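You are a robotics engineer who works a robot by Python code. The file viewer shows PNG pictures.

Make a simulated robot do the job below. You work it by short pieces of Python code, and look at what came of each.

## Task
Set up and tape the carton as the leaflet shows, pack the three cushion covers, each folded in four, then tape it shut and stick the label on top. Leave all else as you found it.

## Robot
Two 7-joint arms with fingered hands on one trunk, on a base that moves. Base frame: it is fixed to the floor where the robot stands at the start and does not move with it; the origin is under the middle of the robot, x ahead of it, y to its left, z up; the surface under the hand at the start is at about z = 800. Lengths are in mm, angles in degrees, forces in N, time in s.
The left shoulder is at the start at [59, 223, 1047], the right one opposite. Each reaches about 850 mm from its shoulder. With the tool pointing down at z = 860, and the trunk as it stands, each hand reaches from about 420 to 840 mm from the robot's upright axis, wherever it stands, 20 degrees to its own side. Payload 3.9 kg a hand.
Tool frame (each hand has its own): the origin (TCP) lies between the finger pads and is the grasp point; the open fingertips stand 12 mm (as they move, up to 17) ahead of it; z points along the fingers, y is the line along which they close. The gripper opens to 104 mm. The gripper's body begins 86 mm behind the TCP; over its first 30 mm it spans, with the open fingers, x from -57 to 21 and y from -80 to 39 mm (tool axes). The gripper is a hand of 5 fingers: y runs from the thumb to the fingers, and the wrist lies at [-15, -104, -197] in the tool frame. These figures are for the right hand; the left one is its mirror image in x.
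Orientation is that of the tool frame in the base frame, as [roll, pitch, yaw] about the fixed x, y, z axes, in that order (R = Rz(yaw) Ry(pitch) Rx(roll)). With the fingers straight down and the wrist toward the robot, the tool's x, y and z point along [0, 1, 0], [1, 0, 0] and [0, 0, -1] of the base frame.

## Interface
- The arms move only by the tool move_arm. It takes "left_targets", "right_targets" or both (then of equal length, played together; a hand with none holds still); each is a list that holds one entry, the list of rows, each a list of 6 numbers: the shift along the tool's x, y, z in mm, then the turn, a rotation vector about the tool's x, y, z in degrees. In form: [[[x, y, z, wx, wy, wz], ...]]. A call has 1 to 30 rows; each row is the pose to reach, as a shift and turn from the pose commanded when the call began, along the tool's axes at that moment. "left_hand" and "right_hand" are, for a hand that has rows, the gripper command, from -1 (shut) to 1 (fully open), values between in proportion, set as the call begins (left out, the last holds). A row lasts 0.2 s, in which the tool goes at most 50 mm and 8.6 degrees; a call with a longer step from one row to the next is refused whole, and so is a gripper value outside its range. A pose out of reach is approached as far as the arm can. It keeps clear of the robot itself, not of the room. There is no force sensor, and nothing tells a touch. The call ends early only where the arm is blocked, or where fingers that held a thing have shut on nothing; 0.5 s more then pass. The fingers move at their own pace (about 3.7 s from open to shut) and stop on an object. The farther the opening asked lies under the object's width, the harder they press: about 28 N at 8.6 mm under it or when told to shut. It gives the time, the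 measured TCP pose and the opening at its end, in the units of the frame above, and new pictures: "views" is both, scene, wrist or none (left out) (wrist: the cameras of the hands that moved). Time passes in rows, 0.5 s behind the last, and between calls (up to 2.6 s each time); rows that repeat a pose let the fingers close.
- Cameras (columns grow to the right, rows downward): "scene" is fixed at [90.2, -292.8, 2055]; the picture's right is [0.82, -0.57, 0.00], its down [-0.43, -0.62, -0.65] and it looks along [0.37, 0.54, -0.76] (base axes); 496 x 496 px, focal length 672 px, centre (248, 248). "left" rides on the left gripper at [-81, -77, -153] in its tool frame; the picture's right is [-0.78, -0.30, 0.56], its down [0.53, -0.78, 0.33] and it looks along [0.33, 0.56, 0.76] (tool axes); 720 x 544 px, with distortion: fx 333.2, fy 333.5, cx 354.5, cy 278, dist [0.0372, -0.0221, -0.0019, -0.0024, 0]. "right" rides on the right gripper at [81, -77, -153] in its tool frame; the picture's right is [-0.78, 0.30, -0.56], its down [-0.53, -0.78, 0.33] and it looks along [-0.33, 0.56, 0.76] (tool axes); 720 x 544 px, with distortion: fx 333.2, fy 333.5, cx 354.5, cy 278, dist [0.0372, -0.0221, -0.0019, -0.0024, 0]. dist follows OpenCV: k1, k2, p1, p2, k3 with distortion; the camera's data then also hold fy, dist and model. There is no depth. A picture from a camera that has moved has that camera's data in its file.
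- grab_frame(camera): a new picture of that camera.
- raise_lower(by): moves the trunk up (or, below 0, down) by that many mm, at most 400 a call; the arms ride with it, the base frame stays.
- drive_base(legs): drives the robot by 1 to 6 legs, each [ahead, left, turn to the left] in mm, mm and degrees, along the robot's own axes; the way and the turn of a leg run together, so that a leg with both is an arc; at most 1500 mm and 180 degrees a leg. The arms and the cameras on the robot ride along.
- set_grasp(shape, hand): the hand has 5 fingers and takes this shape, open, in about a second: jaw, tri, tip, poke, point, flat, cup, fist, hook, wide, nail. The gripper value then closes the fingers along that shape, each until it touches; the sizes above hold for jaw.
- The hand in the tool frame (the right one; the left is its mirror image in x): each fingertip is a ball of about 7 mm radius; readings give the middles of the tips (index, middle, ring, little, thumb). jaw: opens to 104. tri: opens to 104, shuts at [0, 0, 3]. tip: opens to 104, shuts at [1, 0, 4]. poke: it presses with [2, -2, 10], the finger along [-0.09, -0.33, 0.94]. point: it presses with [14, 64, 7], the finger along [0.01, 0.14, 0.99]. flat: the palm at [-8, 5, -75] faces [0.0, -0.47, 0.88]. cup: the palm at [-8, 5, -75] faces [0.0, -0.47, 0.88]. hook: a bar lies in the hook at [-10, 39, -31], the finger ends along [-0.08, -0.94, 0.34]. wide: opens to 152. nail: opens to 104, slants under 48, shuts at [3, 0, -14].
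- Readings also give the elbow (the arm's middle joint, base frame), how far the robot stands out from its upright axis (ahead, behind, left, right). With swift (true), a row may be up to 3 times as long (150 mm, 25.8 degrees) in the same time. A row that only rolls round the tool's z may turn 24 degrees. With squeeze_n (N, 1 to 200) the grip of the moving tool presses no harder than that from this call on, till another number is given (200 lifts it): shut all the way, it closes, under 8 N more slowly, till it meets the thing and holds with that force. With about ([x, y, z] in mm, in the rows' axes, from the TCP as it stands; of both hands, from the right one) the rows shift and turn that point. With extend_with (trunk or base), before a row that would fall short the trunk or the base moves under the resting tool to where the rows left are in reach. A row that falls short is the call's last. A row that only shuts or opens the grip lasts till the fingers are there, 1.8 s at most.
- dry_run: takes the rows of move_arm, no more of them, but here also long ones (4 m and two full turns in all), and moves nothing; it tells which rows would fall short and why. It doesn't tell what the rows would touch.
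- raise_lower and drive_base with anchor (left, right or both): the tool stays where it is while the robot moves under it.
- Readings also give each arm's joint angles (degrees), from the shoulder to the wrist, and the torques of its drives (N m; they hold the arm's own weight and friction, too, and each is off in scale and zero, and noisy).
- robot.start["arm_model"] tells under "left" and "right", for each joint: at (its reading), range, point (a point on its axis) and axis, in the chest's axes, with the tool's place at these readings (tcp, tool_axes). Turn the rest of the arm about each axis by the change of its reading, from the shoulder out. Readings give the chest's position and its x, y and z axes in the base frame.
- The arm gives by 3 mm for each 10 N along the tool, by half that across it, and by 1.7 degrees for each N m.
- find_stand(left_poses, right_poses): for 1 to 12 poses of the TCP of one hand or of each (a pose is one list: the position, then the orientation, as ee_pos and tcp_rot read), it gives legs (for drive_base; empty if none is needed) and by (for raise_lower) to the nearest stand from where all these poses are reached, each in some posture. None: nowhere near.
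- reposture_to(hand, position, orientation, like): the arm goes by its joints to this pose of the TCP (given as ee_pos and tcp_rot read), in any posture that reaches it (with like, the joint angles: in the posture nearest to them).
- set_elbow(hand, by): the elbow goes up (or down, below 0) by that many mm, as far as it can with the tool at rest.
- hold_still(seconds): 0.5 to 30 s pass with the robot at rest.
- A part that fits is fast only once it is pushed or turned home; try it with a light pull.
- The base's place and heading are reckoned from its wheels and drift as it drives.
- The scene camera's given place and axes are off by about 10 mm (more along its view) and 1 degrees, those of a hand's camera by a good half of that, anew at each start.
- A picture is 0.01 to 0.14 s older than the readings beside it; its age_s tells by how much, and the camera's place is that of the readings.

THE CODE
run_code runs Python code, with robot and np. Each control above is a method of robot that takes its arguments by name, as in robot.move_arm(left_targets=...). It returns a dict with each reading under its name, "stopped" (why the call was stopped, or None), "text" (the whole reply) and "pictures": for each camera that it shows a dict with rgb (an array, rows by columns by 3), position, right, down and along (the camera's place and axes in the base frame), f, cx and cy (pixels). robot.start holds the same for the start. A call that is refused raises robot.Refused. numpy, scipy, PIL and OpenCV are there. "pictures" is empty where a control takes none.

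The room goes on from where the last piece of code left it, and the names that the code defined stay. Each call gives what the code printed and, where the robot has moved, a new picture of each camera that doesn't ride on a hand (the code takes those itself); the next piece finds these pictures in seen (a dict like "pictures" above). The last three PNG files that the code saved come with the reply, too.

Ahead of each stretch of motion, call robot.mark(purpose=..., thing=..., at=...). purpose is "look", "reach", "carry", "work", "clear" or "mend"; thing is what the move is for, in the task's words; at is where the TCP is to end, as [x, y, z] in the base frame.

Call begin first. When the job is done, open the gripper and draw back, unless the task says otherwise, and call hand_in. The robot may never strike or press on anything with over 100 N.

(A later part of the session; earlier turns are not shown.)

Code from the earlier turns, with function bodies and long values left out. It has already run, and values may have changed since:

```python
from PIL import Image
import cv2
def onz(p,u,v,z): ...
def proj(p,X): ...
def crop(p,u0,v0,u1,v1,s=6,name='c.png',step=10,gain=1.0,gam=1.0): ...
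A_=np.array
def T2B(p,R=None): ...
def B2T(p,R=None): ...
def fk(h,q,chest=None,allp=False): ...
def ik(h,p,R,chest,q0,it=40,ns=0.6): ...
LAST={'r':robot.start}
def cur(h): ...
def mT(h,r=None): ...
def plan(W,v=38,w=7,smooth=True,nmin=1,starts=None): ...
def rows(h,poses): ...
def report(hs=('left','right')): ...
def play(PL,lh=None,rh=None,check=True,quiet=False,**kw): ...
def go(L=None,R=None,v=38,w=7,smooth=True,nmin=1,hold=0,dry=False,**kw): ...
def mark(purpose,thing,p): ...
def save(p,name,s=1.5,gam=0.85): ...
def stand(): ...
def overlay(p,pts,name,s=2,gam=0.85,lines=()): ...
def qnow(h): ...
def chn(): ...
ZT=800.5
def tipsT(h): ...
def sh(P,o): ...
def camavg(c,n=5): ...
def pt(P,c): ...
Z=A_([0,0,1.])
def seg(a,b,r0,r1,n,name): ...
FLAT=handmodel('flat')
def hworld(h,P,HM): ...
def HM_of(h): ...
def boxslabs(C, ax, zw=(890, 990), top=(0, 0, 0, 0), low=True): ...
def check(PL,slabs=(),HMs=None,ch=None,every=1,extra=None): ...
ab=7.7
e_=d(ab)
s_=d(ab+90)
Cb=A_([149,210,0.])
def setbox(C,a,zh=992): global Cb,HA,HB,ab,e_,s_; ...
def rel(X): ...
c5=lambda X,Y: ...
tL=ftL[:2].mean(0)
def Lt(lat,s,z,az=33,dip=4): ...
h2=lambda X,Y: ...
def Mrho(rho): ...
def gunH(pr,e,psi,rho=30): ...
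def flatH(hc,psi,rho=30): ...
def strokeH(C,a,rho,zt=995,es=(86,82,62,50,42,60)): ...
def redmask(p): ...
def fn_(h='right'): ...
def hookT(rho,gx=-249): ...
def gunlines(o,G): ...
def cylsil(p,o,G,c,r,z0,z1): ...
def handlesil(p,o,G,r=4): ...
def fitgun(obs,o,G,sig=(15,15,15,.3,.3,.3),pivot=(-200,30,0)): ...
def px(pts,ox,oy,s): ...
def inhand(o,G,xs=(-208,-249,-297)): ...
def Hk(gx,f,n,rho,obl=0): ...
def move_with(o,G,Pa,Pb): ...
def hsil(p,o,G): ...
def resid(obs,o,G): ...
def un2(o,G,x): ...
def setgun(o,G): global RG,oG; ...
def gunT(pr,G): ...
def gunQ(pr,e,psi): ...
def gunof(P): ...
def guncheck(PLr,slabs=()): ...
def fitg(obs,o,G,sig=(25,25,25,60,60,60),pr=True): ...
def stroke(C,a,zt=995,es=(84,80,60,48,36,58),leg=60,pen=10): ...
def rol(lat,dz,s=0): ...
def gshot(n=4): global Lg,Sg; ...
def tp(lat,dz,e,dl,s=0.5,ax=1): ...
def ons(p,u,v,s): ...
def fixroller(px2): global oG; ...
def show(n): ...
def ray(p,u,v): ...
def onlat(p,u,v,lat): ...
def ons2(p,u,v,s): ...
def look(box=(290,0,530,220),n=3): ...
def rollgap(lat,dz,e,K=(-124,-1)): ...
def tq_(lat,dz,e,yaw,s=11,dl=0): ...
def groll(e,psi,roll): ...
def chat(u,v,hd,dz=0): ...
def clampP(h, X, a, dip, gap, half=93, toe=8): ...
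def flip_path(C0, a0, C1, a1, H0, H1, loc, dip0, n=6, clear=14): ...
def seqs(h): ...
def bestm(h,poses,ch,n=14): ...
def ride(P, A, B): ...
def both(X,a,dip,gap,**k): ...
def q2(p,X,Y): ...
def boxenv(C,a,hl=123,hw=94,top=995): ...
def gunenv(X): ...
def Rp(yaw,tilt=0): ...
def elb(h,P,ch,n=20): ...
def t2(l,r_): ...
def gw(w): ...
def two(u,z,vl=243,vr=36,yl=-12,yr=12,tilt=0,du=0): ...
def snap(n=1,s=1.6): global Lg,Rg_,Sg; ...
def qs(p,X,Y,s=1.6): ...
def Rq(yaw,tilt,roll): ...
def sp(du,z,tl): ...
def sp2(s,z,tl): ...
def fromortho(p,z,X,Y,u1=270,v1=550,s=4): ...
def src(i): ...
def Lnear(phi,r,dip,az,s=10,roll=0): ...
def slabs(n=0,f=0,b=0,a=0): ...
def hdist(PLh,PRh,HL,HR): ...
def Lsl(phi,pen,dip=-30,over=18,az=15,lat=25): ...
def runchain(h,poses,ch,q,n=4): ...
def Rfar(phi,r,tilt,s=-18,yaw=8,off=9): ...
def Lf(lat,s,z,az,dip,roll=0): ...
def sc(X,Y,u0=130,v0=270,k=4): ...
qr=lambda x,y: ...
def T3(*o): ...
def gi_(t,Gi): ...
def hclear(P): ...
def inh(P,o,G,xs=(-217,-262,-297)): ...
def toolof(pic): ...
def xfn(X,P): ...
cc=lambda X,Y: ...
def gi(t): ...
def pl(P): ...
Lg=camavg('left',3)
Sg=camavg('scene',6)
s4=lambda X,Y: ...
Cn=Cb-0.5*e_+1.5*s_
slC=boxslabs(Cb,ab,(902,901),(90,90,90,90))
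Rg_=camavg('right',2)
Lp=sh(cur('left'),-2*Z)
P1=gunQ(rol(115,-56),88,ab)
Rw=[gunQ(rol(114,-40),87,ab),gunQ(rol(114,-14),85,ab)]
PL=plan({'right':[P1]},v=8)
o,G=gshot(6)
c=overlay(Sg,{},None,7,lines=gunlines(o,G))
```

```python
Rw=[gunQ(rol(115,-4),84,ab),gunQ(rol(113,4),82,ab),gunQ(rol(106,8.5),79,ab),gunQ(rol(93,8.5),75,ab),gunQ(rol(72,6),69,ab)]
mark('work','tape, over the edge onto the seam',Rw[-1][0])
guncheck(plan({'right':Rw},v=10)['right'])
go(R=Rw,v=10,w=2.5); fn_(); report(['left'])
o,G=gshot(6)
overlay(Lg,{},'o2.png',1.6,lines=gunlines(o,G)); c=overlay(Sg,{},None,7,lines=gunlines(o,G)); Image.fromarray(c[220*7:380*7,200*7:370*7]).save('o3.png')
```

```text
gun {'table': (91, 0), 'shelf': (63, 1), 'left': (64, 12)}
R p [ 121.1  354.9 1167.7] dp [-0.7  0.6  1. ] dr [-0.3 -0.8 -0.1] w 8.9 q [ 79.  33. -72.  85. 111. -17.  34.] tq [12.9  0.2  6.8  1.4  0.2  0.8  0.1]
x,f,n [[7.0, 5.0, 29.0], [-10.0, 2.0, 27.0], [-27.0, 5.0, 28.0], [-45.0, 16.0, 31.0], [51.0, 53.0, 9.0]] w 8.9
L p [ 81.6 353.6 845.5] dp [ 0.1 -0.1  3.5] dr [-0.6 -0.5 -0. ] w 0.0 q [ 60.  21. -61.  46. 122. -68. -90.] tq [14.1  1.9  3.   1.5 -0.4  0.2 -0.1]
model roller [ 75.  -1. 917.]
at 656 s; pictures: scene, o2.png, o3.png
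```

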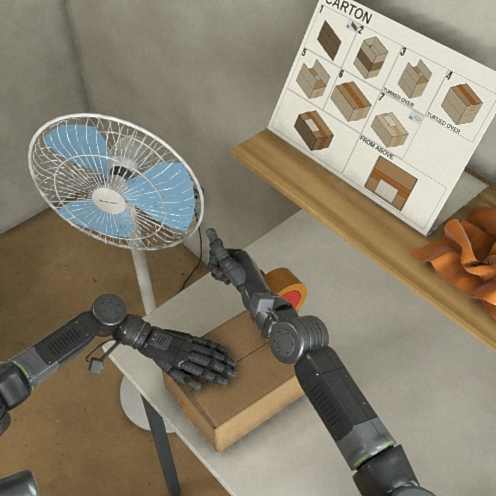

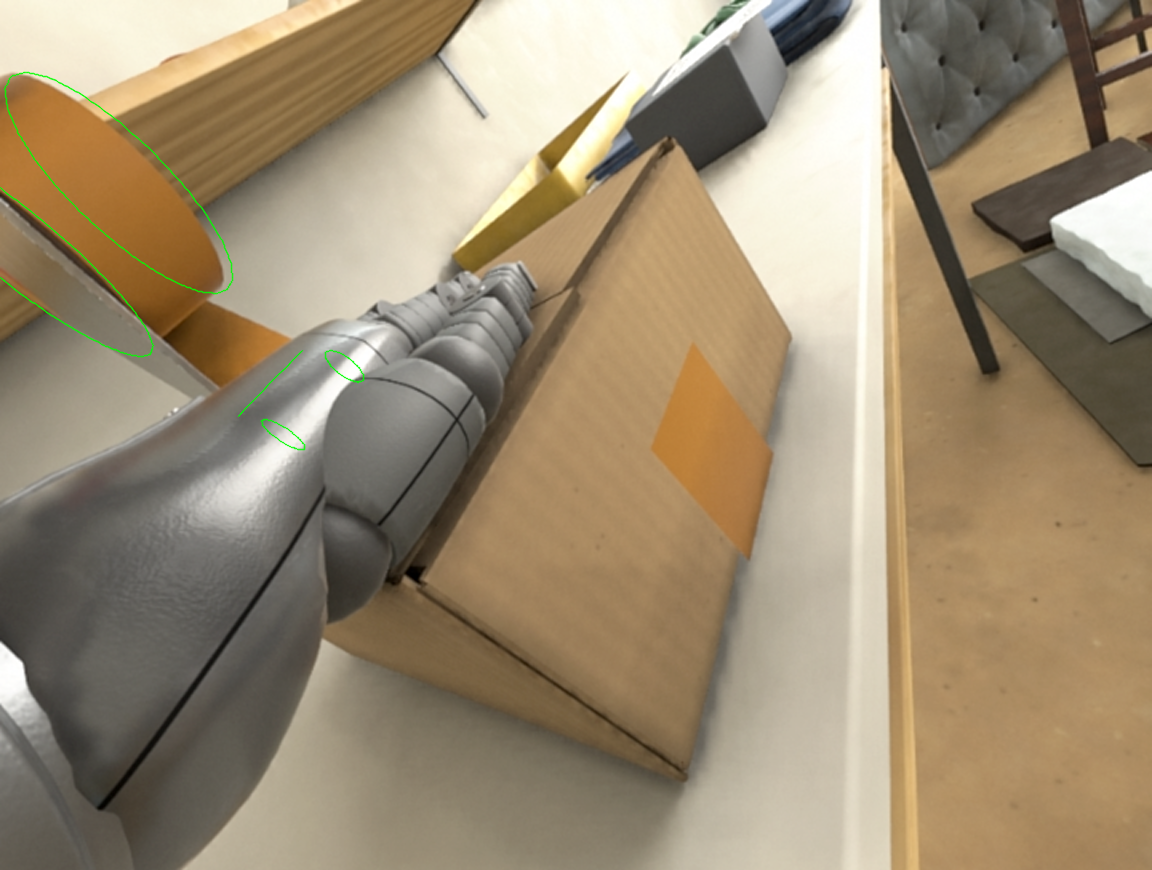

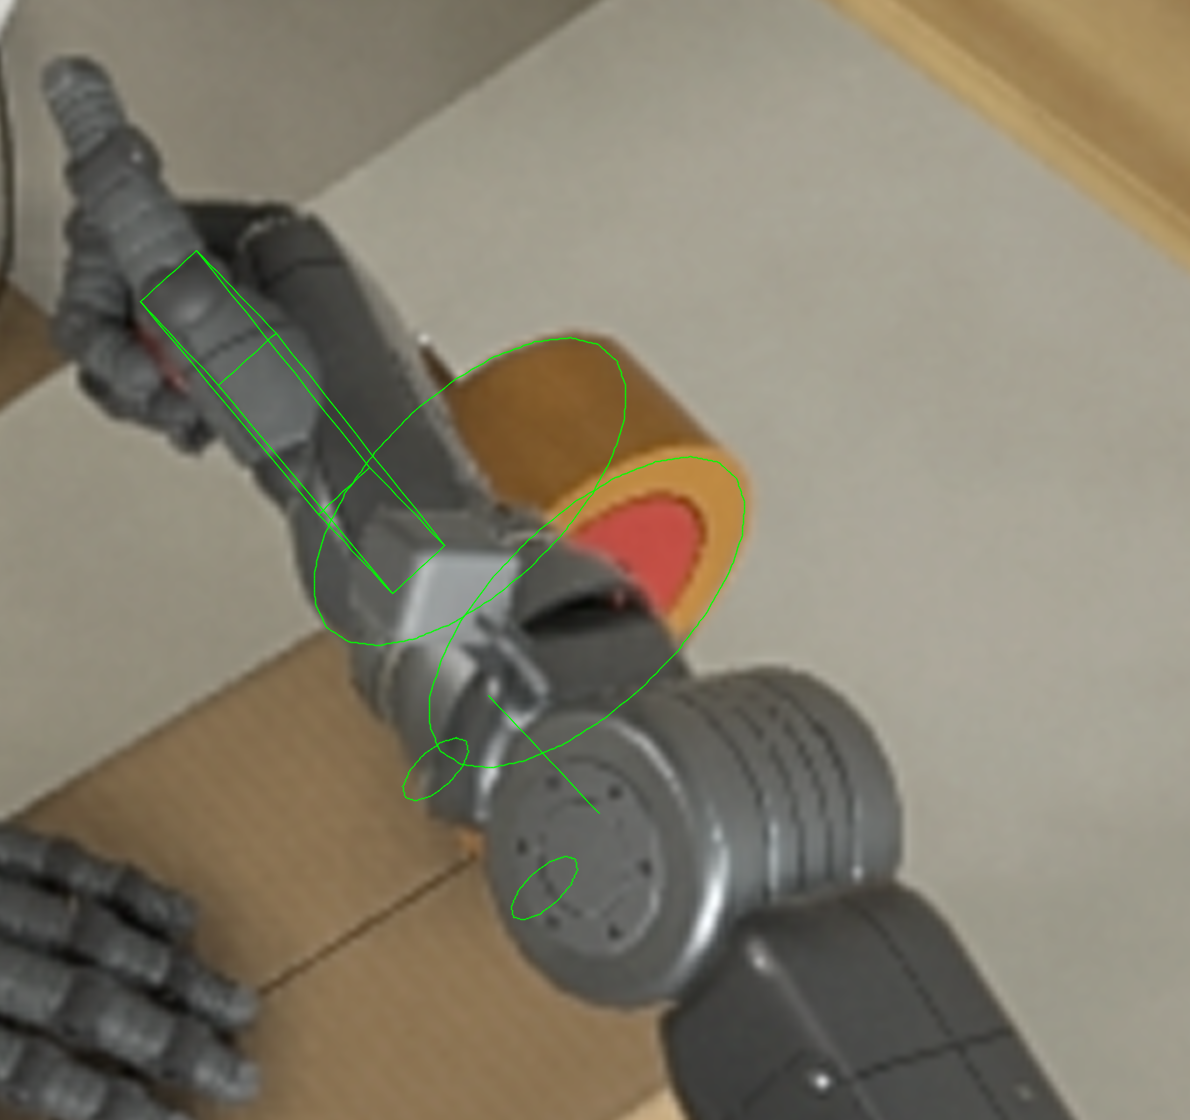

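```python
Rw=[gunQ(rol(50,4,1),63,ab),gunQ(rol(27,2.5,2),56,ab)]
mark('work','tape, along the seam',Rw[-1][0])
guncheck(plan({'right':Rw},v=10)['right'])
go(R=Rw,v=12,w=2.5); fn_(); report(['left'])
o,G=gshot(8)
overlay(Lg,{},'o2.png',1.6,lines=gunlines(o,G)); crop(Sg,200,270,340,400,8,'o3.png',gam=0.8)
```

```text
gun {'table': (98, 9), 'shelf': (116, 0), 'left': (19, 10)}
R p [  22.9  366.7 1131. ] dp [-0.6  1.2 -0. ] dr [-0.4 -1.2 -0. ] w 8.8 q [ 114.   26. -125.  104.  130.   25.   31.] tq [13.  -1.2  7.3 -2.   0.3  1.   0.2]
x,f,n [[7.0, 5.0, 28.0], [-10.0, 2.0, 27.0], [-27.0, 5.0, 28.0], [-45.0, 16.0, 31.0], [51.0, 53.0, 9.0]] w 8.8
L p [ 81.4 353.8 845.4] dp [-0.1  0.1  3.4] dr [-0.8 -0.5 -0.1] w 0.0 q [ 60.  21. -61.  47. 122. -68. -89.] tq [14.3  2.2  2.9  1.7 -0.4  0.2 -0.1]
model roller [ 31.   2. 914.]
at 659 s; pictures: scene, o2.png, o3.png
```

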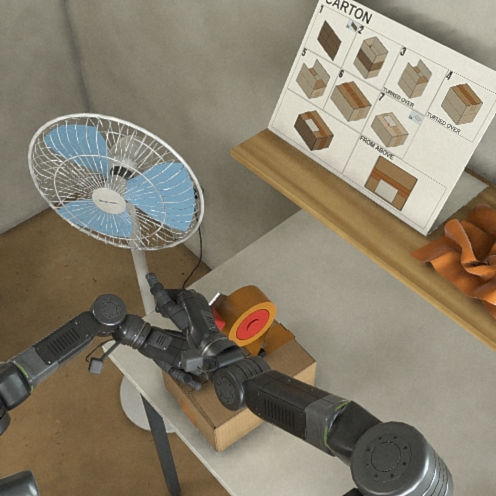

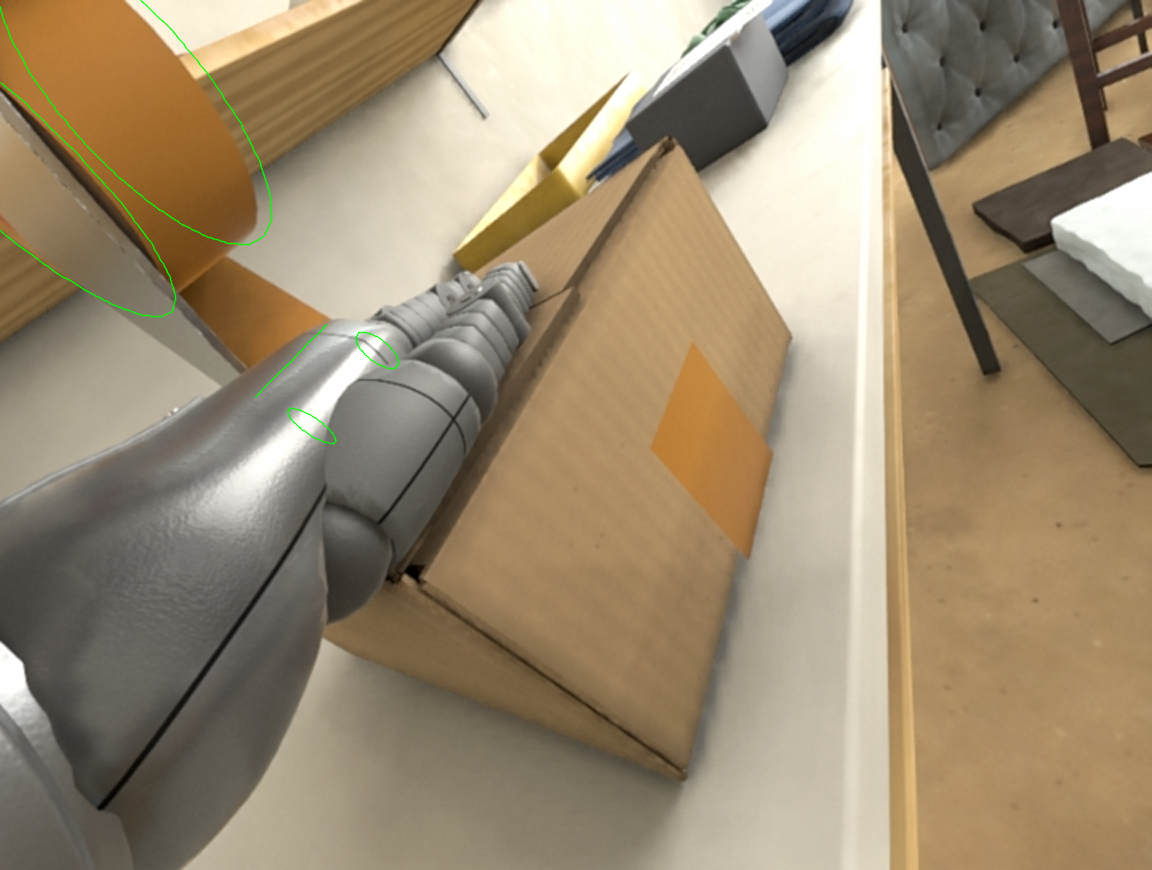

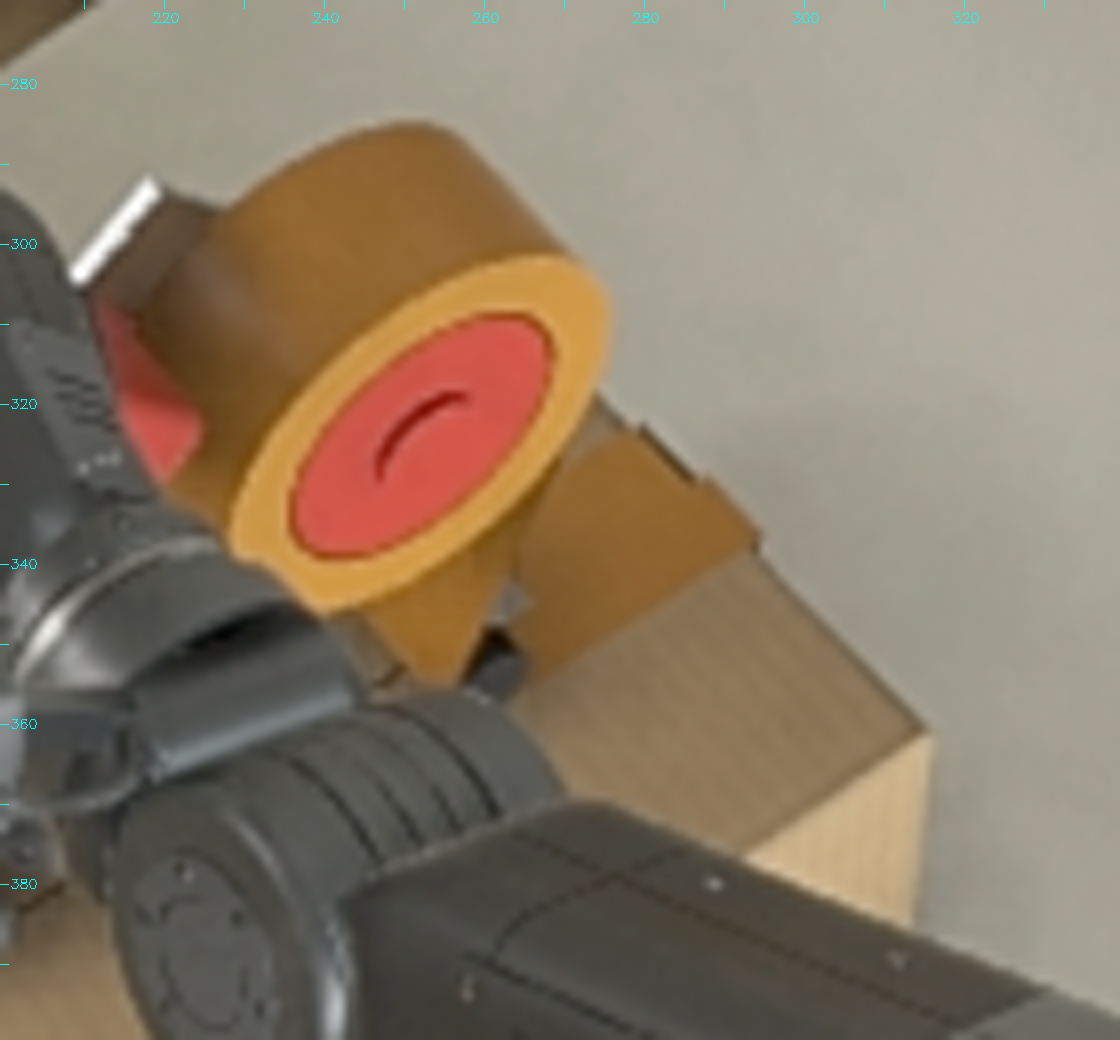

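```python
PLc=cur('left')
Lw=[sh(PLc,20*Z+3*s_-2*e_),sh(PLc,25*Z+38*s_+3*e_),sh(PLc,19*Z+70*s_+12*e_),sh(PLc,2*Z+71*s_+12*e_)]
check(plan({'left':Lw},v=16))
mark('work','carton, steadied beside the seam',Lw[-1][0])
go(L=Lw,v=17); print(rel(tipsT('left'))); report(['right'])
o,G=gshot(5)
overlay(Lg,{},'o2.png',1.6,lines=gunlines(o,G)); crop(Sg,150,270,340,460,5.5,'o3.png',gam=0.8)
nx=[tp(-30,12,52,14,1.5),tp(-112,12,46,13),tp(-123,12,45,13),tp(-135,7,45,10),tp(-138,0,40,4),tp(-138,-4,20,0),tp(-134,-4,2,0),tp(-130,-40,2,0),tq_(-134,-60,68,0,5)]
print(robot.dry_run(right_targets=rows('right',nx))['text'][:700]); print(B2T(A_(LAST['r']['right_elbow'])).round())
```

```text
left n 8 ikerr 13 marg 2 q [  71.    8.  -55.    5.  119.  -85. -108.] {'table': (93, 'fing', 7)}
left hand would fall short: row 7, 8 (row 7: the arm is stretched; short by 14.0 mm and 0.0 degrees; the last pose is in reach with the trunk moved by -150.0 mm; with extend_with the robot looks for a place from which the rows are in reach)
left fingertips at the last pose, as now bent (base frame): [[406.0, 367.0, 910.0], [430.0, 372.0, 908.0], [443.0, 393.0, 908.0], [446.0, 426.0, 909.0], [360.0, 389.0, 911.0]]
Traceback (most recent call last):
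  File "code410", line 5, in <module>
    go(L=Lw,v=17); print(rel(tipsT('left'))); report(['right'])
    ~~^^^^^^^^^^^
  File "code10", line 76, in go
    return play(PL,**kw)
  File "code10", line 58, in play
    if 'would fall short' in dr['text'] and any('would fall short' in k_ for k_ in dr): print(dr['text']); raise RuntimeError('dry run')
                                                                                                           ^^^^^^^^^^^^^^^^^^^^^^^^^^^^^
RuntimeError: dry run
at 659 s; pictures: scene
```

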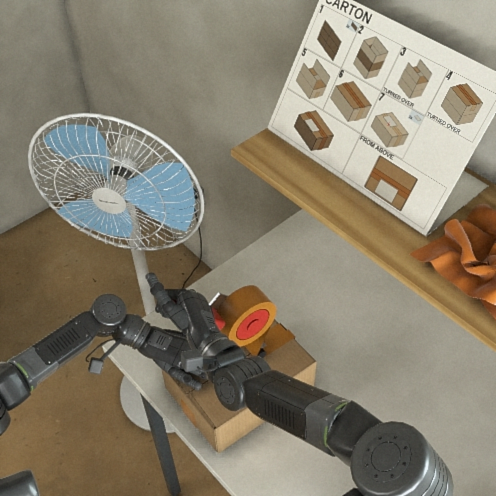

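```python
print(rel(pt(PLc,tL)))
for az,lat in ((40,-28),(45,-28),(50,-25),(45,-35)):
    P=Lt(lat,48,906.5,az,3); q,e=ik('left',*T2B(*P),chn(),qnow('left'),80)
    X=rel(hworld('left',P,FLAT)); print(az,lat,round(e),q.round(),'wrist',X[0],'cam',X[3],'thumb',X[-1],X[-5],'index',X[22])
```

```text
[-38. -23. 905.]
40 -28 0 [ 63.  20. -58.  35. 122. -71. -92.] wrist [-184.  257.  978.] cam [-231.  164.  954.] thumb [-100.   59.  910.] [-129.  109.  918.] index [-41.  45. 904.]
45 -28 0 [ 59.  26. -58.  48. 121. -62. -85.] wrist [-202.  243.  978.] cam [-240.  146.  954.] thumb [-100.   52.  910.] [-134.  100.  918.] index [-41.  44. 904.]
50 -25 0 [ 56.  30. -59.  57. 119. -54. -78.] wrist [-215.  227.  978.] cam [-245.  127.  954.] thumb [-97.  46. 910.] [-135.   91.  918.] index [-37.  43. 904.]
45 -35 0 [ 58.  28. -58.  51. 121. -61. -84.] wrist [-209.  243.  978.] cam [-247.  146.  954.] thumb [-107.   52.  910.] [-141.  100.  918.] index [-48.  44. 904.]
at 659 s; pictures: none, as the robot has not moved
```

```python
print('elbows',rel(B2T(A_(LAST['r']['left_elbow']))),rel(B2T(A_(LAST['r']['right_elbow']))))
PLn=Lt(-28,48,906.5,45,3); ql,e=ik('left',*T2B(*PLn),chn(),qnow('left'),80)
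def armpts(h,q,ch=None):
    pts=[B2T(x) for x in fk(h,q,ch or chn(),True)[2]]
    return A_(pts)
al=armpts('left',ql); print(rel(al)); print(rel(armpts('left',qnow('left'))))
def armcl(P,al):
    X=hworld('right',P,HM_of('right')); r_=HM_of('right')[2]
    S=np.vstack([np.linspace(al[1],al[3],12),np.linspace(al[3],al[5],12)]); D=np.linalg.norm(X[:,None]-S[None],axis=2)-r_[:,None]-50
    j=np.unravel_index(D.argmin(),D.shape); return round(D.min()),HM_of('right')[0][j[0]],int(j[1])
nx=[tp(-30,12,52,14,1.5),tp(-112,12,46,13),tp(-123,12,45,13),tp(-135,7,45,10),tp(-138,0,33,4),tp(-138,-4,20,0),tp(-134,-4,2,0),tp(-130,-40,2,0),tq_(-136,-50,35,0,5),tq_(-134,-60,68,0,5)]
for P in nx: print(rel(P[0]),armcl(P,al),armcl(P,armpts('left',qnow('left'))))
print(robot.dry_run(right_targets=rows('right',nx),left_targets=rows('left',[PLn]*len(nx)))['text'][:700])
```

```text
elbows [-457.  122. 1033.] [ -71. -437. 1291.]
[[-586. -171. 1189.]
 [-624. -114. 1189.]
 [-587.  -36. 1141.]
 [-480.  137. 1034.]
 [-396.  182. 1009.]
 [-202.  243.  978.]
 [-168.  209.  952.]]
[[-586. -171. 1189.]
 [-624. -114. 1189.]
 [-579.  -41. 1141.]
 [-455.  121. 1033.]
 [-368.  158. 1008.]
 [-169.  204.  977.]
 [-142.  163.  953.]]
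[-224.   52. 1119.] (181, 'fing', 20) (148, 'fing', 20)
[-325.   51. 1098.] (132, 'fing', 17) (105, 'fing', 17)
[-339.   51. 1094.] (125, 'fing', 16) (98, 'fing', 16)
[-349.   51. 1092.] (119, 'fing', 16) (93, 'fing', 16)
[-380.   51. 1041.] (78, 'thumb', 9) (55, 'fing', 14)
[-403.   51.  983.] (27, 'thumb', 9) (3, 'thumb', 9)
[-410.   51.  897.] (55, 'thumb', 10) (43, 'thumb', 10)
[-406.   51.  861.] (83, 'thumb', 11) (72, 'thumb', 11)
[-372.   55. 1004.] (68, 'fing', 15) (39, 'fing', 15)
[-253.   55. 1099.] (149, 'fing', 20) (113, 'fing', 20)
right hand would fall short: row 4, 5 (row 4: joint 5 at its end (1 is at the shoulder); short by 7.0 mm and 0.0 degrees; another posture of the arm reaches the last pose; with extend_with the robot looks for a place from which the rows are in reach)
left fingertips at the last pose, as now bent (base frame): [[405.0, 364.0, 909.0], [428.0, 374.0, 907.0], [435.0, 397.0, 907.0], [432.0, 430.0, 908.0], [355.0, 377.0, 911.0]]
right fingertips at the last pose, as now bent (base frame): [[216.0, 328.0, 1118.0], [224.0, 324.0, 1103.0], [231.0, 326.0, 1087.0], [239.0, 339.0, 1071.0], [229.0, 368.0, 1171.0]]
at 659 s; pictures: scene
```

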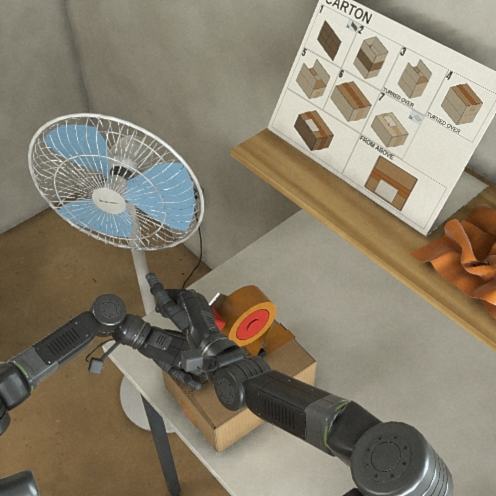

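```python
Lw=[sh(PLc,20*Z+3*s_-2*e_),Lt(-35,15,930,39,3),Lt(-29,47,924,45,3),PLn]
check(plan({'left':Lw},v=17))
mark('work','carton, steadied beside the seam',Lw[-1][0])
go(L=Lw,v=17); print(rel(tipsT('left'))); report(['right'])
o,G=gshot(5)
overlay(Lg,{},'o2.png',1.6,lines=gunlines(o,G)); crop(Sg,150,270,340,460,5.5,'o3.png',gam=0.8)
Rw=[tp(-30,12,52,16,1.5),tp(-104,12,46,15,1)]
guncheck(plan({'right':Rw},v=20)['right']); go(R=Rw,dry=True);
```

```text
left n 7 ikerr 0 marg 43 q [ 57.  25. -53.  48. 116. -63. -84.] {'table': (92, 'fing', 6)}
L p [ 82.4 415.8 846.1] dp [-0.7  1.5  2.4] dr [-0.7 -0.6 -0. ] w 0.0 q [ 58.  26. -57.  49. 121. -62. -85.] tq [14.2  1.3  3.6  2.3  0.2  0.1 -0. ]
[[-42.  45. 913.]
 [-18.  54. 911.]
 [-10.  75. 911.]
 [-12. 110. 911.]
 [-94.  57. 913.]]
R p [  22.8  366.8 1131.3] dp [-0.7  1.3  0.3] dr [-0.4 -1.1  0.1] w 8.8 q [ 114.   27. -125.  104.  130.   24.   31.] tq [12.1  0.   7.1 -2.   0.2  1.   0.2]
model roller [ 31.   2. 915.]
gun {'table': (96, 7), 'left': (9, 5)}
6 rows: every row is in reach
right fingertips at the last pose, as now bent (base frame): [[142.0, 321.0, 1123.0], [155.0, 317.0, 1111.0], [167.0, 320.0, 1100.0], [181.0, 332.0, 1087.0], [135.0, 360.0, 1177.0]]
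at 660 s; pictures: scene, o2.png, o3.png
```

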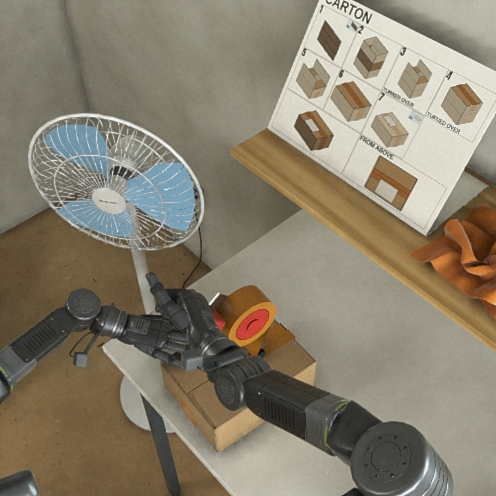

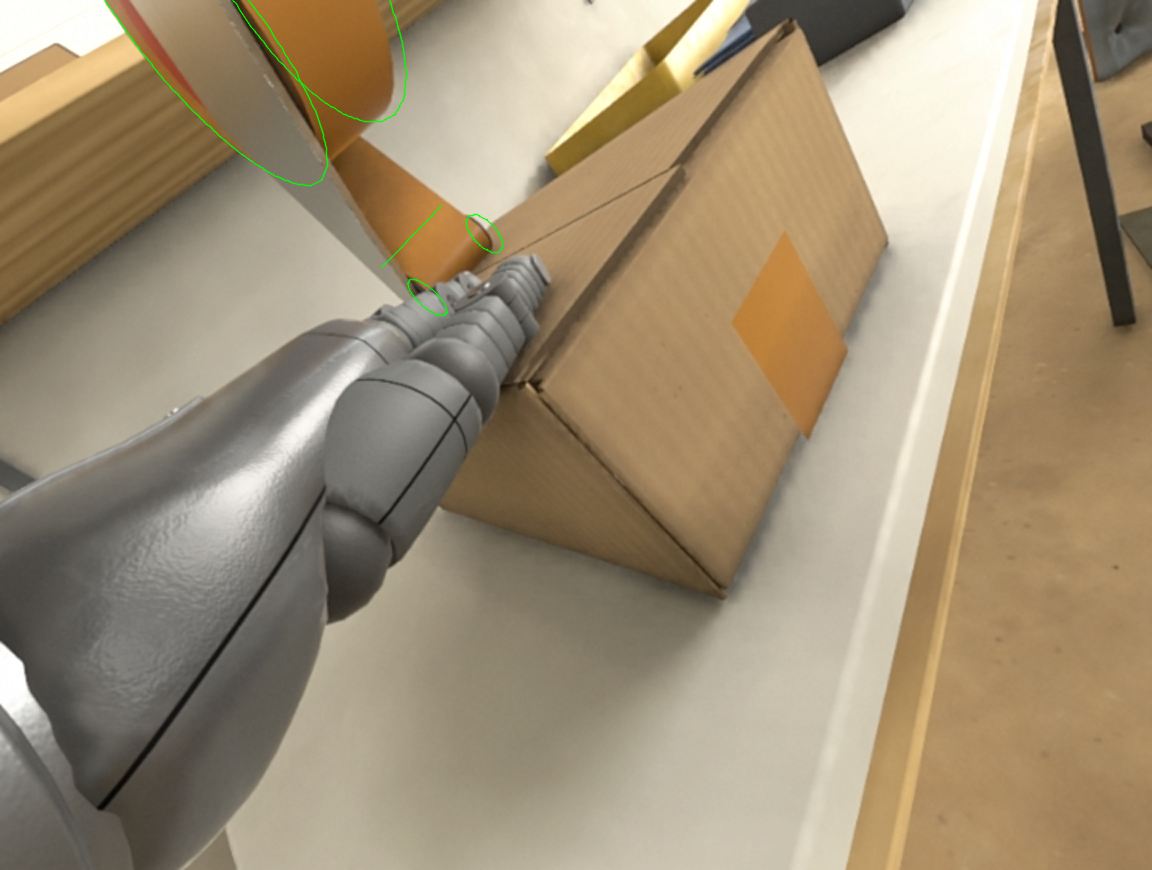

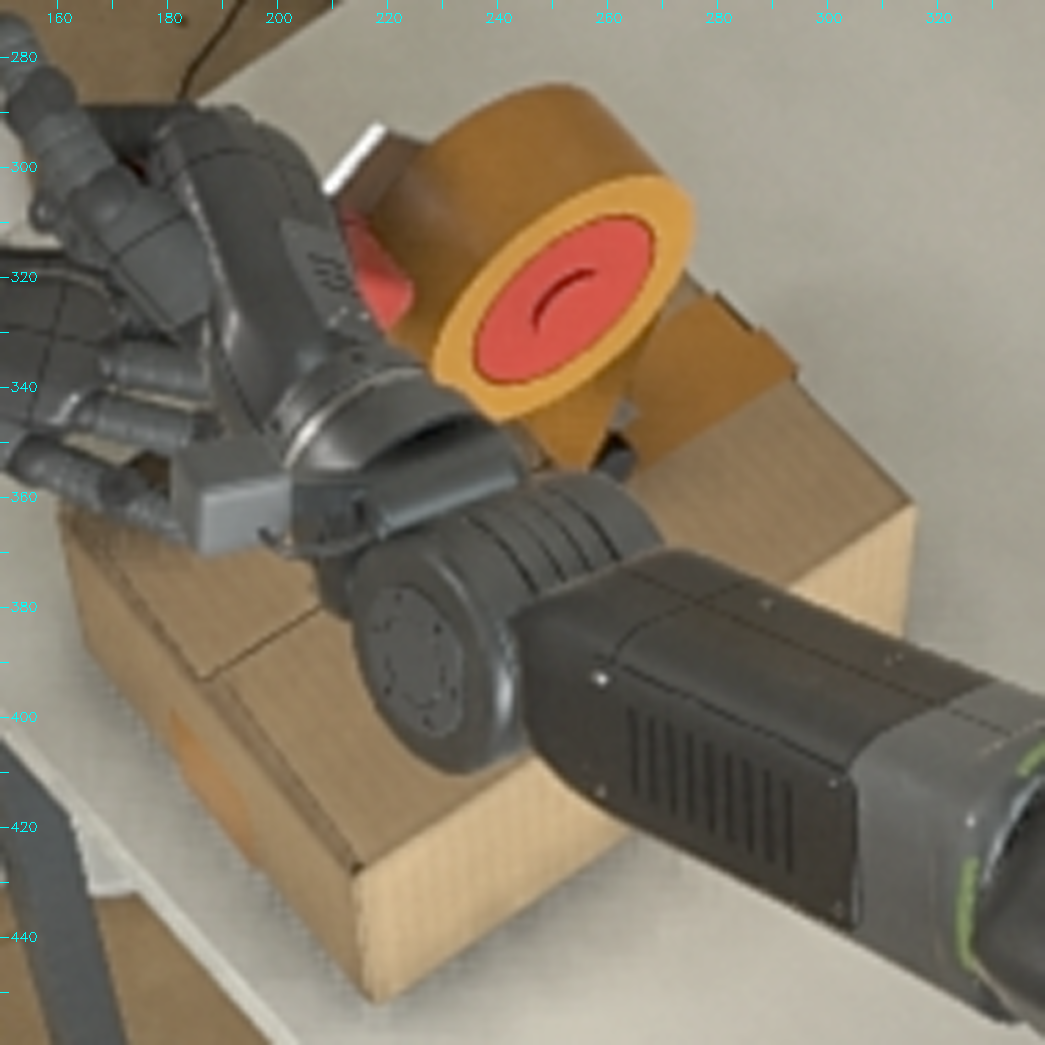

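```python
mark('work','tape, along the seam',Rw[-1][0])
go(R=Rw,v=17,w=2.5); fn_(); report(['left'])
o,G=gshot(5)
overlay(Lg,{},'o2.png',1.6,lines=gunlines(o,G)); crop(Sg,130,270,340,480,5,'o3.png',gam=0.8)
```

```text
R p [-154.   382.  1096.2] dp [-1.3  1.2 -0.6] dr [-0.6 -1.  -0.1] w 8.8 q [ 114.    9. -122.  123.  163.   56.   -7.] tq [10.9  1.3  6.4 -1.4 -0.3  0.9  0.2]
x,f,n [[7.0, 5.0, 28.0], [-10.0, 2.0, 27.0], [-27.0, 5.0, 28.0], [-45.0, 16.0, 31.0], [51.0, 53.0, 9.0]] w 8.8
L p [ 82.7 415.  846.6] dp [-0.4  0.7  2.9] dr [-0.8 -0.6 -0.1] w 96.0 q [ 58.  26. -57.  48. 121. -62. -85.] tq [13.9  2.4  3.5  1.6 -0.2 -0.1 -0.1]
model roller [-112.    0.  913.]
at 663 s; pictures: scene, o2.png, o3.png
```

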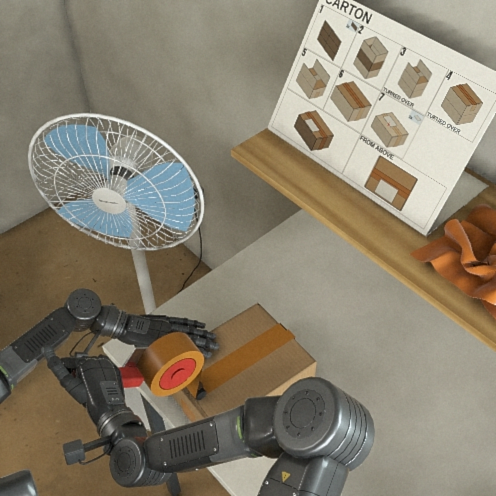

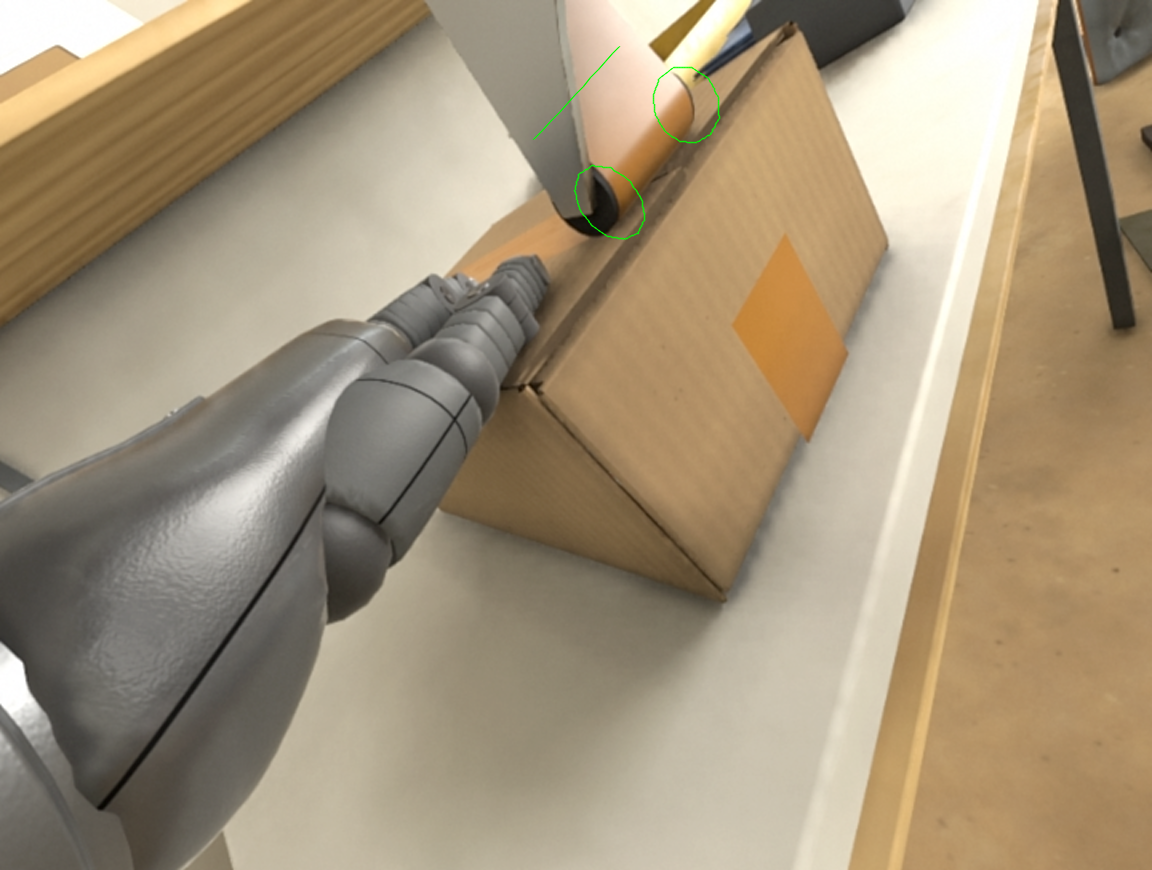

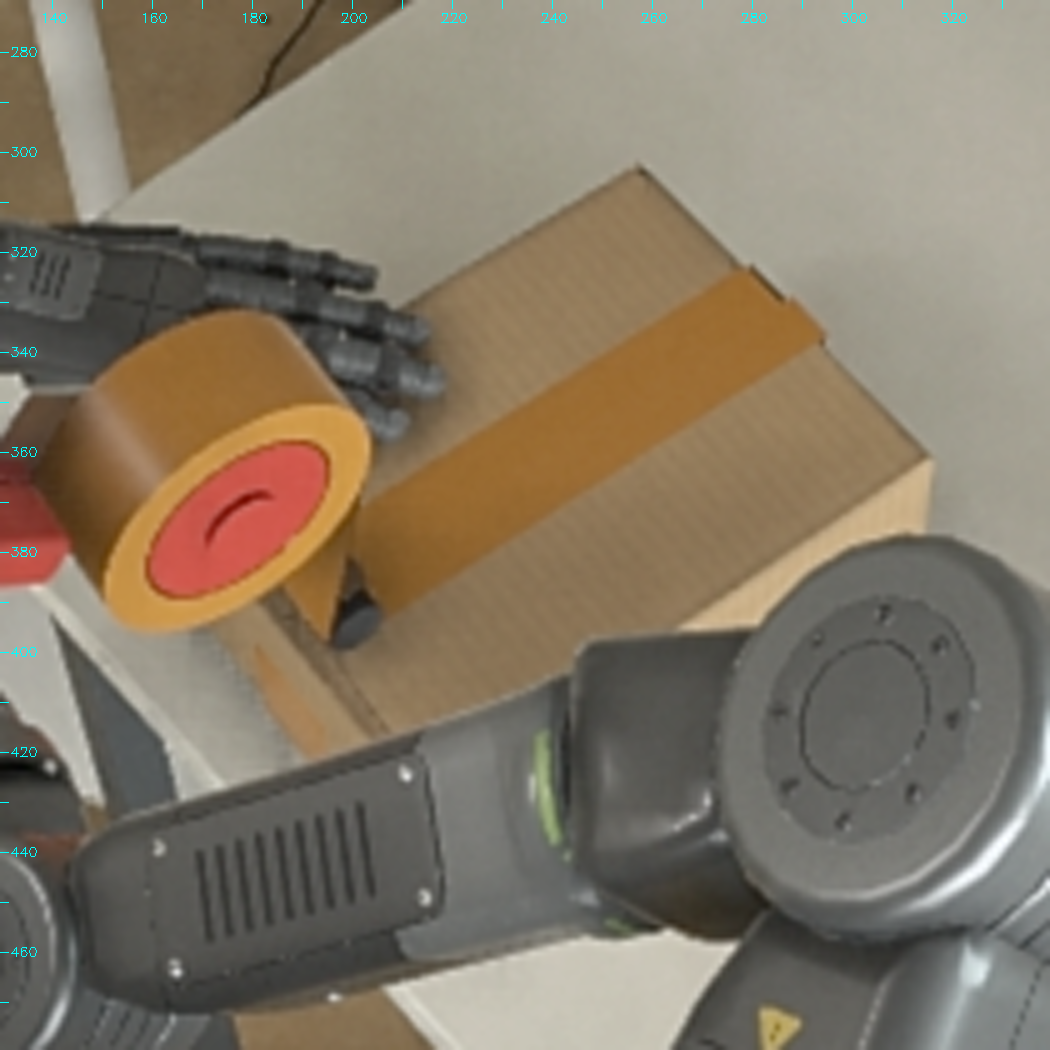

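```python
def hookHM():
    n,X,r=HM_of('right'); ok=A_([k!='thumb' for k in n])
    T_=seg([14,-42,-112],[31,-1,-73],17,14,4,'thumb')+seg([31,-1,-73],[50,49,-42],13,8,5,'thumb')
    return [k for k in n if k!='thumb']+[t[0] for t in T_],np.vstack([X[ok],[t[1] for t in T_]]),np.r_[r[ok],[t[2] for t in T_]]
HK=hookHM()
def armcl(P,al):
    X=hworld('right',P,HK); r_=HK[2]
    S=np.vstack([np.linspace(al[1],al[3],12),np.linspace(al[3],al[5],12)]); D=np.linalg.norm(X[:,None]-S[None],axis=2)-r_[:,None]-52
    return round(D.min())
nx=[tp(-135,7,45,10),tp(-138,0,38,4),tp(-138,0,31,4),tp(-138,-4,24,0),tp(-138,-4,16,0),tp(-134,-4,2,0),tp(-130,-40,2,0),tq_(-136,-45,20,0,2),tq_(-136,-50,30,0,2),tq_(-136,-50,40,0,2),tq_(-134,-60,68,0,2)]
ch=chn(); q0=qnow('left')
for d3 in (0,-20,-40,-60,20,40,60):
    q=q0.copy()
    for k in range(10):
        q[2]+=d3/10; q,e=ik('left',*T2B(*cur('left')),ch,q,20,0)
    al=armpts('left',q); print(d3,q.round(),round(e),rel(al[3]),[armcl(P,al) for P in nx])
ch0=chn(); (su,sv),hd0=stand()
for st in ((-410,110,18),(-430,130,14),(-440,100,18),(-420,80,22)):
    ch=chat(*st); q,e=ik('left',*T2B(*cur('left')),ch,q0,80); al=armpts('left',q,ch)
    qr,er=ik('right',*T2B(*cur('right')),ch,[60,30,-60,125,130,-30,60],100); out,mm,we=runchain('right',[cur('right')]+nx,ch,qr)
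    print(st,q.round(),rel(al[3]),[armcl(P,al) for P in nx],'R',qr.round(),mm,we)
```

```text
0 [ 58.  26. -57.  48. 120. -62. -85.] 0 [-480.  136. 1033.] [117, 95, 67, 37, 19, 50, 78, 32, 53, 81, 149]
-20 [ 62.  27. -66.  48. 129. -59. -87.] 0 [-480.  144. 1047.] [116, 94, 65, 39, 26, 64, 92, 41, 56, 82, 149]
-40 [ 65.  28. -75.  48. 137. -57. -90.] 0 [-479.  151. 1060.] [114, 93, 62, 40, 33, 76, 106, 49, 58, 83, 149]
-60 [ 68.  29. -84.  48. 146. -55. -93.] 0 [-476.  155. 1074.] [112, 91, 60, 41, 39, 88, 118, 57, 60, 84, 148]
20 [ 55.  24. -48.  48. 112. -65. -83.] 0 [-479.  127. 1020.] [117, 94, 68, 36, 12, 36, 62, 22, 50, 78, 149]
40 [ 53.  21. -39.  48. 103. -69. -82.] 0 [-475.  115. 1008.] [117, 92, 69, 34, 5, 19, 45, 12, 47, 75, 148]
60 [ 51.  18. -30.  48.  95. -73. -81.] 0 [-470.  103.  997.] [115, 90, 65, 33, -2, 2, 29, 2, 39, 70, 146]
(-410, 110, 18) [ 51.  37. -57.  68. 117. -48. -72.] [-501.  224. 1022.] [161, 140, 110, 89, 78, 105, 130, 93, 108, 133, 165] R [ 56.  20. -68. 126.  19. -39.  85.] 15 0
(-430, 130, 14) [ 50.  39. -57.  70. 116. -45. -70.] [-502.  244. 1024.] [167, 150, 121, 102, 94, 120, 145, 108, 121, 141, 166] R [ 58.  22. -69. 123.  27. -33.  80.] 16 0
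(-440, 100, 18) [ 55.  31. -56.  56. 118. -52. -77.] [-497.  195. 1027.] [149, 132, 107, 84, 70, 92, 116, 82, 101, 118, 162] R [ 58.  21. -68. 120.  24. -34.  82.] 19 0
(-420, 80, 22) [ 56.  29. -56.  53. 118. -56. -80.] [-493.  174. 1028.] [139, 120, 93, 68, 53, 76, 101, 65, 84, 105, 158] R [ 57.  20. -68. 122.  17. -39.  87.] 19 0
at 663 s; pictures: none, as the robot has not moved
```

```python
print(B2T(A_(LAST['r']['right_elbow'])).round(),qnow('right'))
ch=chn(); q=qnow('right').copy()
for k in range(14):
    q[2]+=6; q,e=ik('right',*T2B(*cur('right')),ch,q,30,0)
    if k%2:
        out,mm,we=runchain('right',[cur('right')]+nx,ch,q); print(q.round(),round(e),armpts('right',q)[3].round(),mm,we,[armpts('right',o_)[3].round().tolist() for o_ in out[5:7]])
```

```text
[  21.  -29. 1305.] [ 114.1    8.6 -122.3  123.3  163.4   55.5   -6.7]
[ 111.   10. -120.  123.  163.   54.   -9.] 0 [  32.  -36. 1286.] 0 2 [[-21.0, 4.0, 1024.0], [-41.0, -26.0, 978.0]]
[ 108.   12. -118.  123.  164.   54.  -13.] 0 [  38.  -41. 1273.] 0 2 [[-21.0, 4.0, 1024.0], [-41.0, -26.0, 978.0]]
[ 108.   12. -117.  123.  164.   53.  -13.] 0 [  38.  -42. 1272.] 0 2 [[-21.0, 4.0, 1024.0], [-41.0, -26.0, 978.0]]
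[ 108.   12. -117.  123.  164.   53.  -13.] 0 [  38.  -42. 1272.] 0 2 [[-21.0, 4.0, 1024.0], [-41.0, -26.0, 978.0]]
[ 108.   12. -117.  123.  164.   53.  -13.] 0 [  38.  -42. 1272.] 0 2 [[-21.0, 4.0, 1024.0], [-41.0, -26.0, 978.0]]
[ 108.   12. -117.  123.  164.   53.  -13.] 0 [  38.  -42. 1272.] 0 2 [[-21.0, 4.0, 1024.0], [-41.0, -26.0, 978.0]]
[ 108.   12. -117.  123.  164.   53.  -13.] 0 [  38.  -42. 1272.] 0 2 [[-21.0, 4.0, 1024.0], [-41.0, -26.0, 978.0]]
at 663 s; pictures: none, as the robot has not moved
```

```python
Lg=camavg('left',4)
def r1(X): X=A_(X)-Cb; return np.round([X@e_,X@s_,X[2]],1)
print('bottom',r1(onz(*qs(Lg,725,600),ZT)),r1(onz(*qs(Lg,888,245),ZT)),'top',ons2(*qs(Lg,541,394),91),ons2(*qs(Lg,797,30),-91))
print('leg',ons2(*qs(Lg,734,325),24),ons2(*qs(Lg,785,234),-24),ons2(*qs(Lg,808,441),24),ons2(*qs(Lg,848,352),-24))
crop(Lg,320,20,460,170,7,'c.png',10,gam=0.7)
W=[tp(-112,10.5,38,15,1),tp(-120,8,29,15,1),tp(-125,6.8,22,14,1),tp(-129.5,4,15,12,1),tp(-132.3,-.5,9,9,1),tp(-133,-5,5,6,1),tp(-133,-40,3,6,1)]
PL=plan({'right':W},v=22,w=3.5); check(PL); guncheck(PL['right']); go(R=W,v=22,w=3.5,dry=True);
```

```text
bottom [-122.6   93.2  800.5] [-118.3  -92.3  800.5] top [-125.1   91.   899.4] [-119.5  -91.   899.9]
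leg [-125.7   24.   859.2] [-123.1  -24.   858.5] [-124.9   24.   800.1] [-123.   -24.   799.2]
right n 15 ikerr 0 marg 1 q [  61.   -1. -121.  103.  137.   65.  -71.] {'disp': (117, 'elbow', 14)}
gun {'table': (49, 14), 'left': (16, 0)}
15 rows: every row is in reach
right fingertips at the last pose, as now bent (base frame): [[30.0, 316.0, 887.0], [47.0, 312.0, 888.0], [64.0, 315.0, 888.0], [82.0, 328.0, 889.0], [-13.0, 354.0, 923.0]]
at 663 s; pictures: scene, c.png
```

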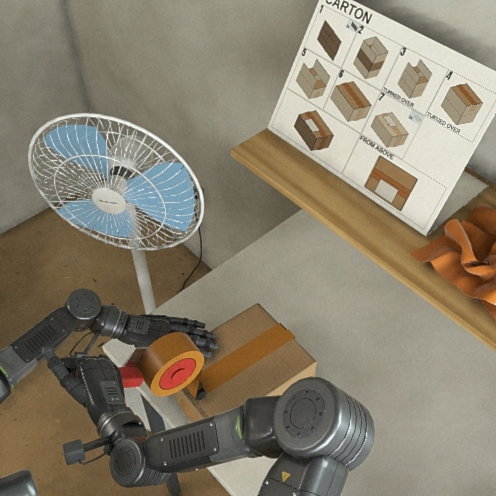

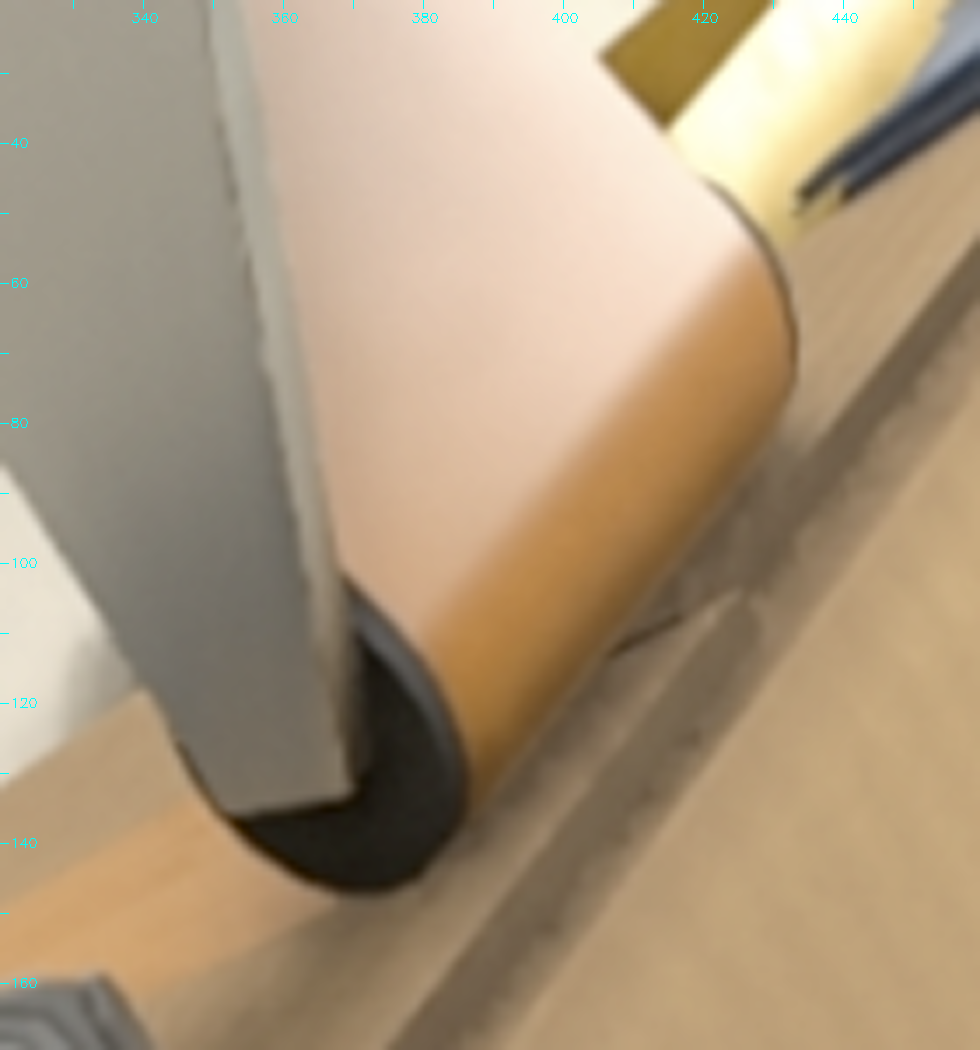

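```python
o,G=gunof(mT('right'))
obs=[(Lg,'roller',px([(178,742),(235,822),(300,872),(370,895),(440,865),(468,790),(560,715),(680,565),(770,440),(797,360),(775,255),(712,182)],320,20,7))]
obs+=[(Lg,'bot',[])] if False else []
th=np.linspace(0,2*np.pi,73)
def circres(x,z,pts):
    C=o+G@A_([x[0],x[1],z+x[2]]); uv=proj(Lg,C+12*(np.cos(th)[:,None]*G[:,0]+np.sin(th)[:,None]*G[:,1])).astype(np.float32)
    return [cv2.pointPolygonTest(uv,(float(u),float(v)),True) for u,v in pts]
from scipy.optimize import least_squares
pn=px([(178,742),(235,822),(300,872),(370,895),(440,865),(468,790),(440,680),(345,575)],320,20,7); pf=px([(770,440),(797,360),(775,255),(712,182)],320,20,7)
sol=least_squares(lambda x:np.r_[circres(x,-25,pn),circres(x,26,pf),x[2]/3],[0,8,0],diff_step=None,x_scale=1,method='lm',jac=lambda x:np.stack([(np.r_[circres(x+dx,-25,pn),circres(x+dx,26,pf),(x+dx)[2]/3]-np.r_[circres(x-dx,-25,pn),circres(x-dx,26,pf),(x-dx)[2]/3])/.4 for dx in np.eye(3)*.2],1))
print(sol.x.round(1),sol.fun.round(1),r1(o),r1(o+G@sol.x))
```

```text
[ 2.2  8.4 -0.2] [-1.2 -0.6 -0.5 -0.8  0.1 -0.1 -1.1 -2.7 -0.6  0.   0.6  1.  -0.1] [-112.1    0.4  912.5] [-104.6    0.6  916.9]
at 663 s; pictures: none, as the robot has not moved
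```

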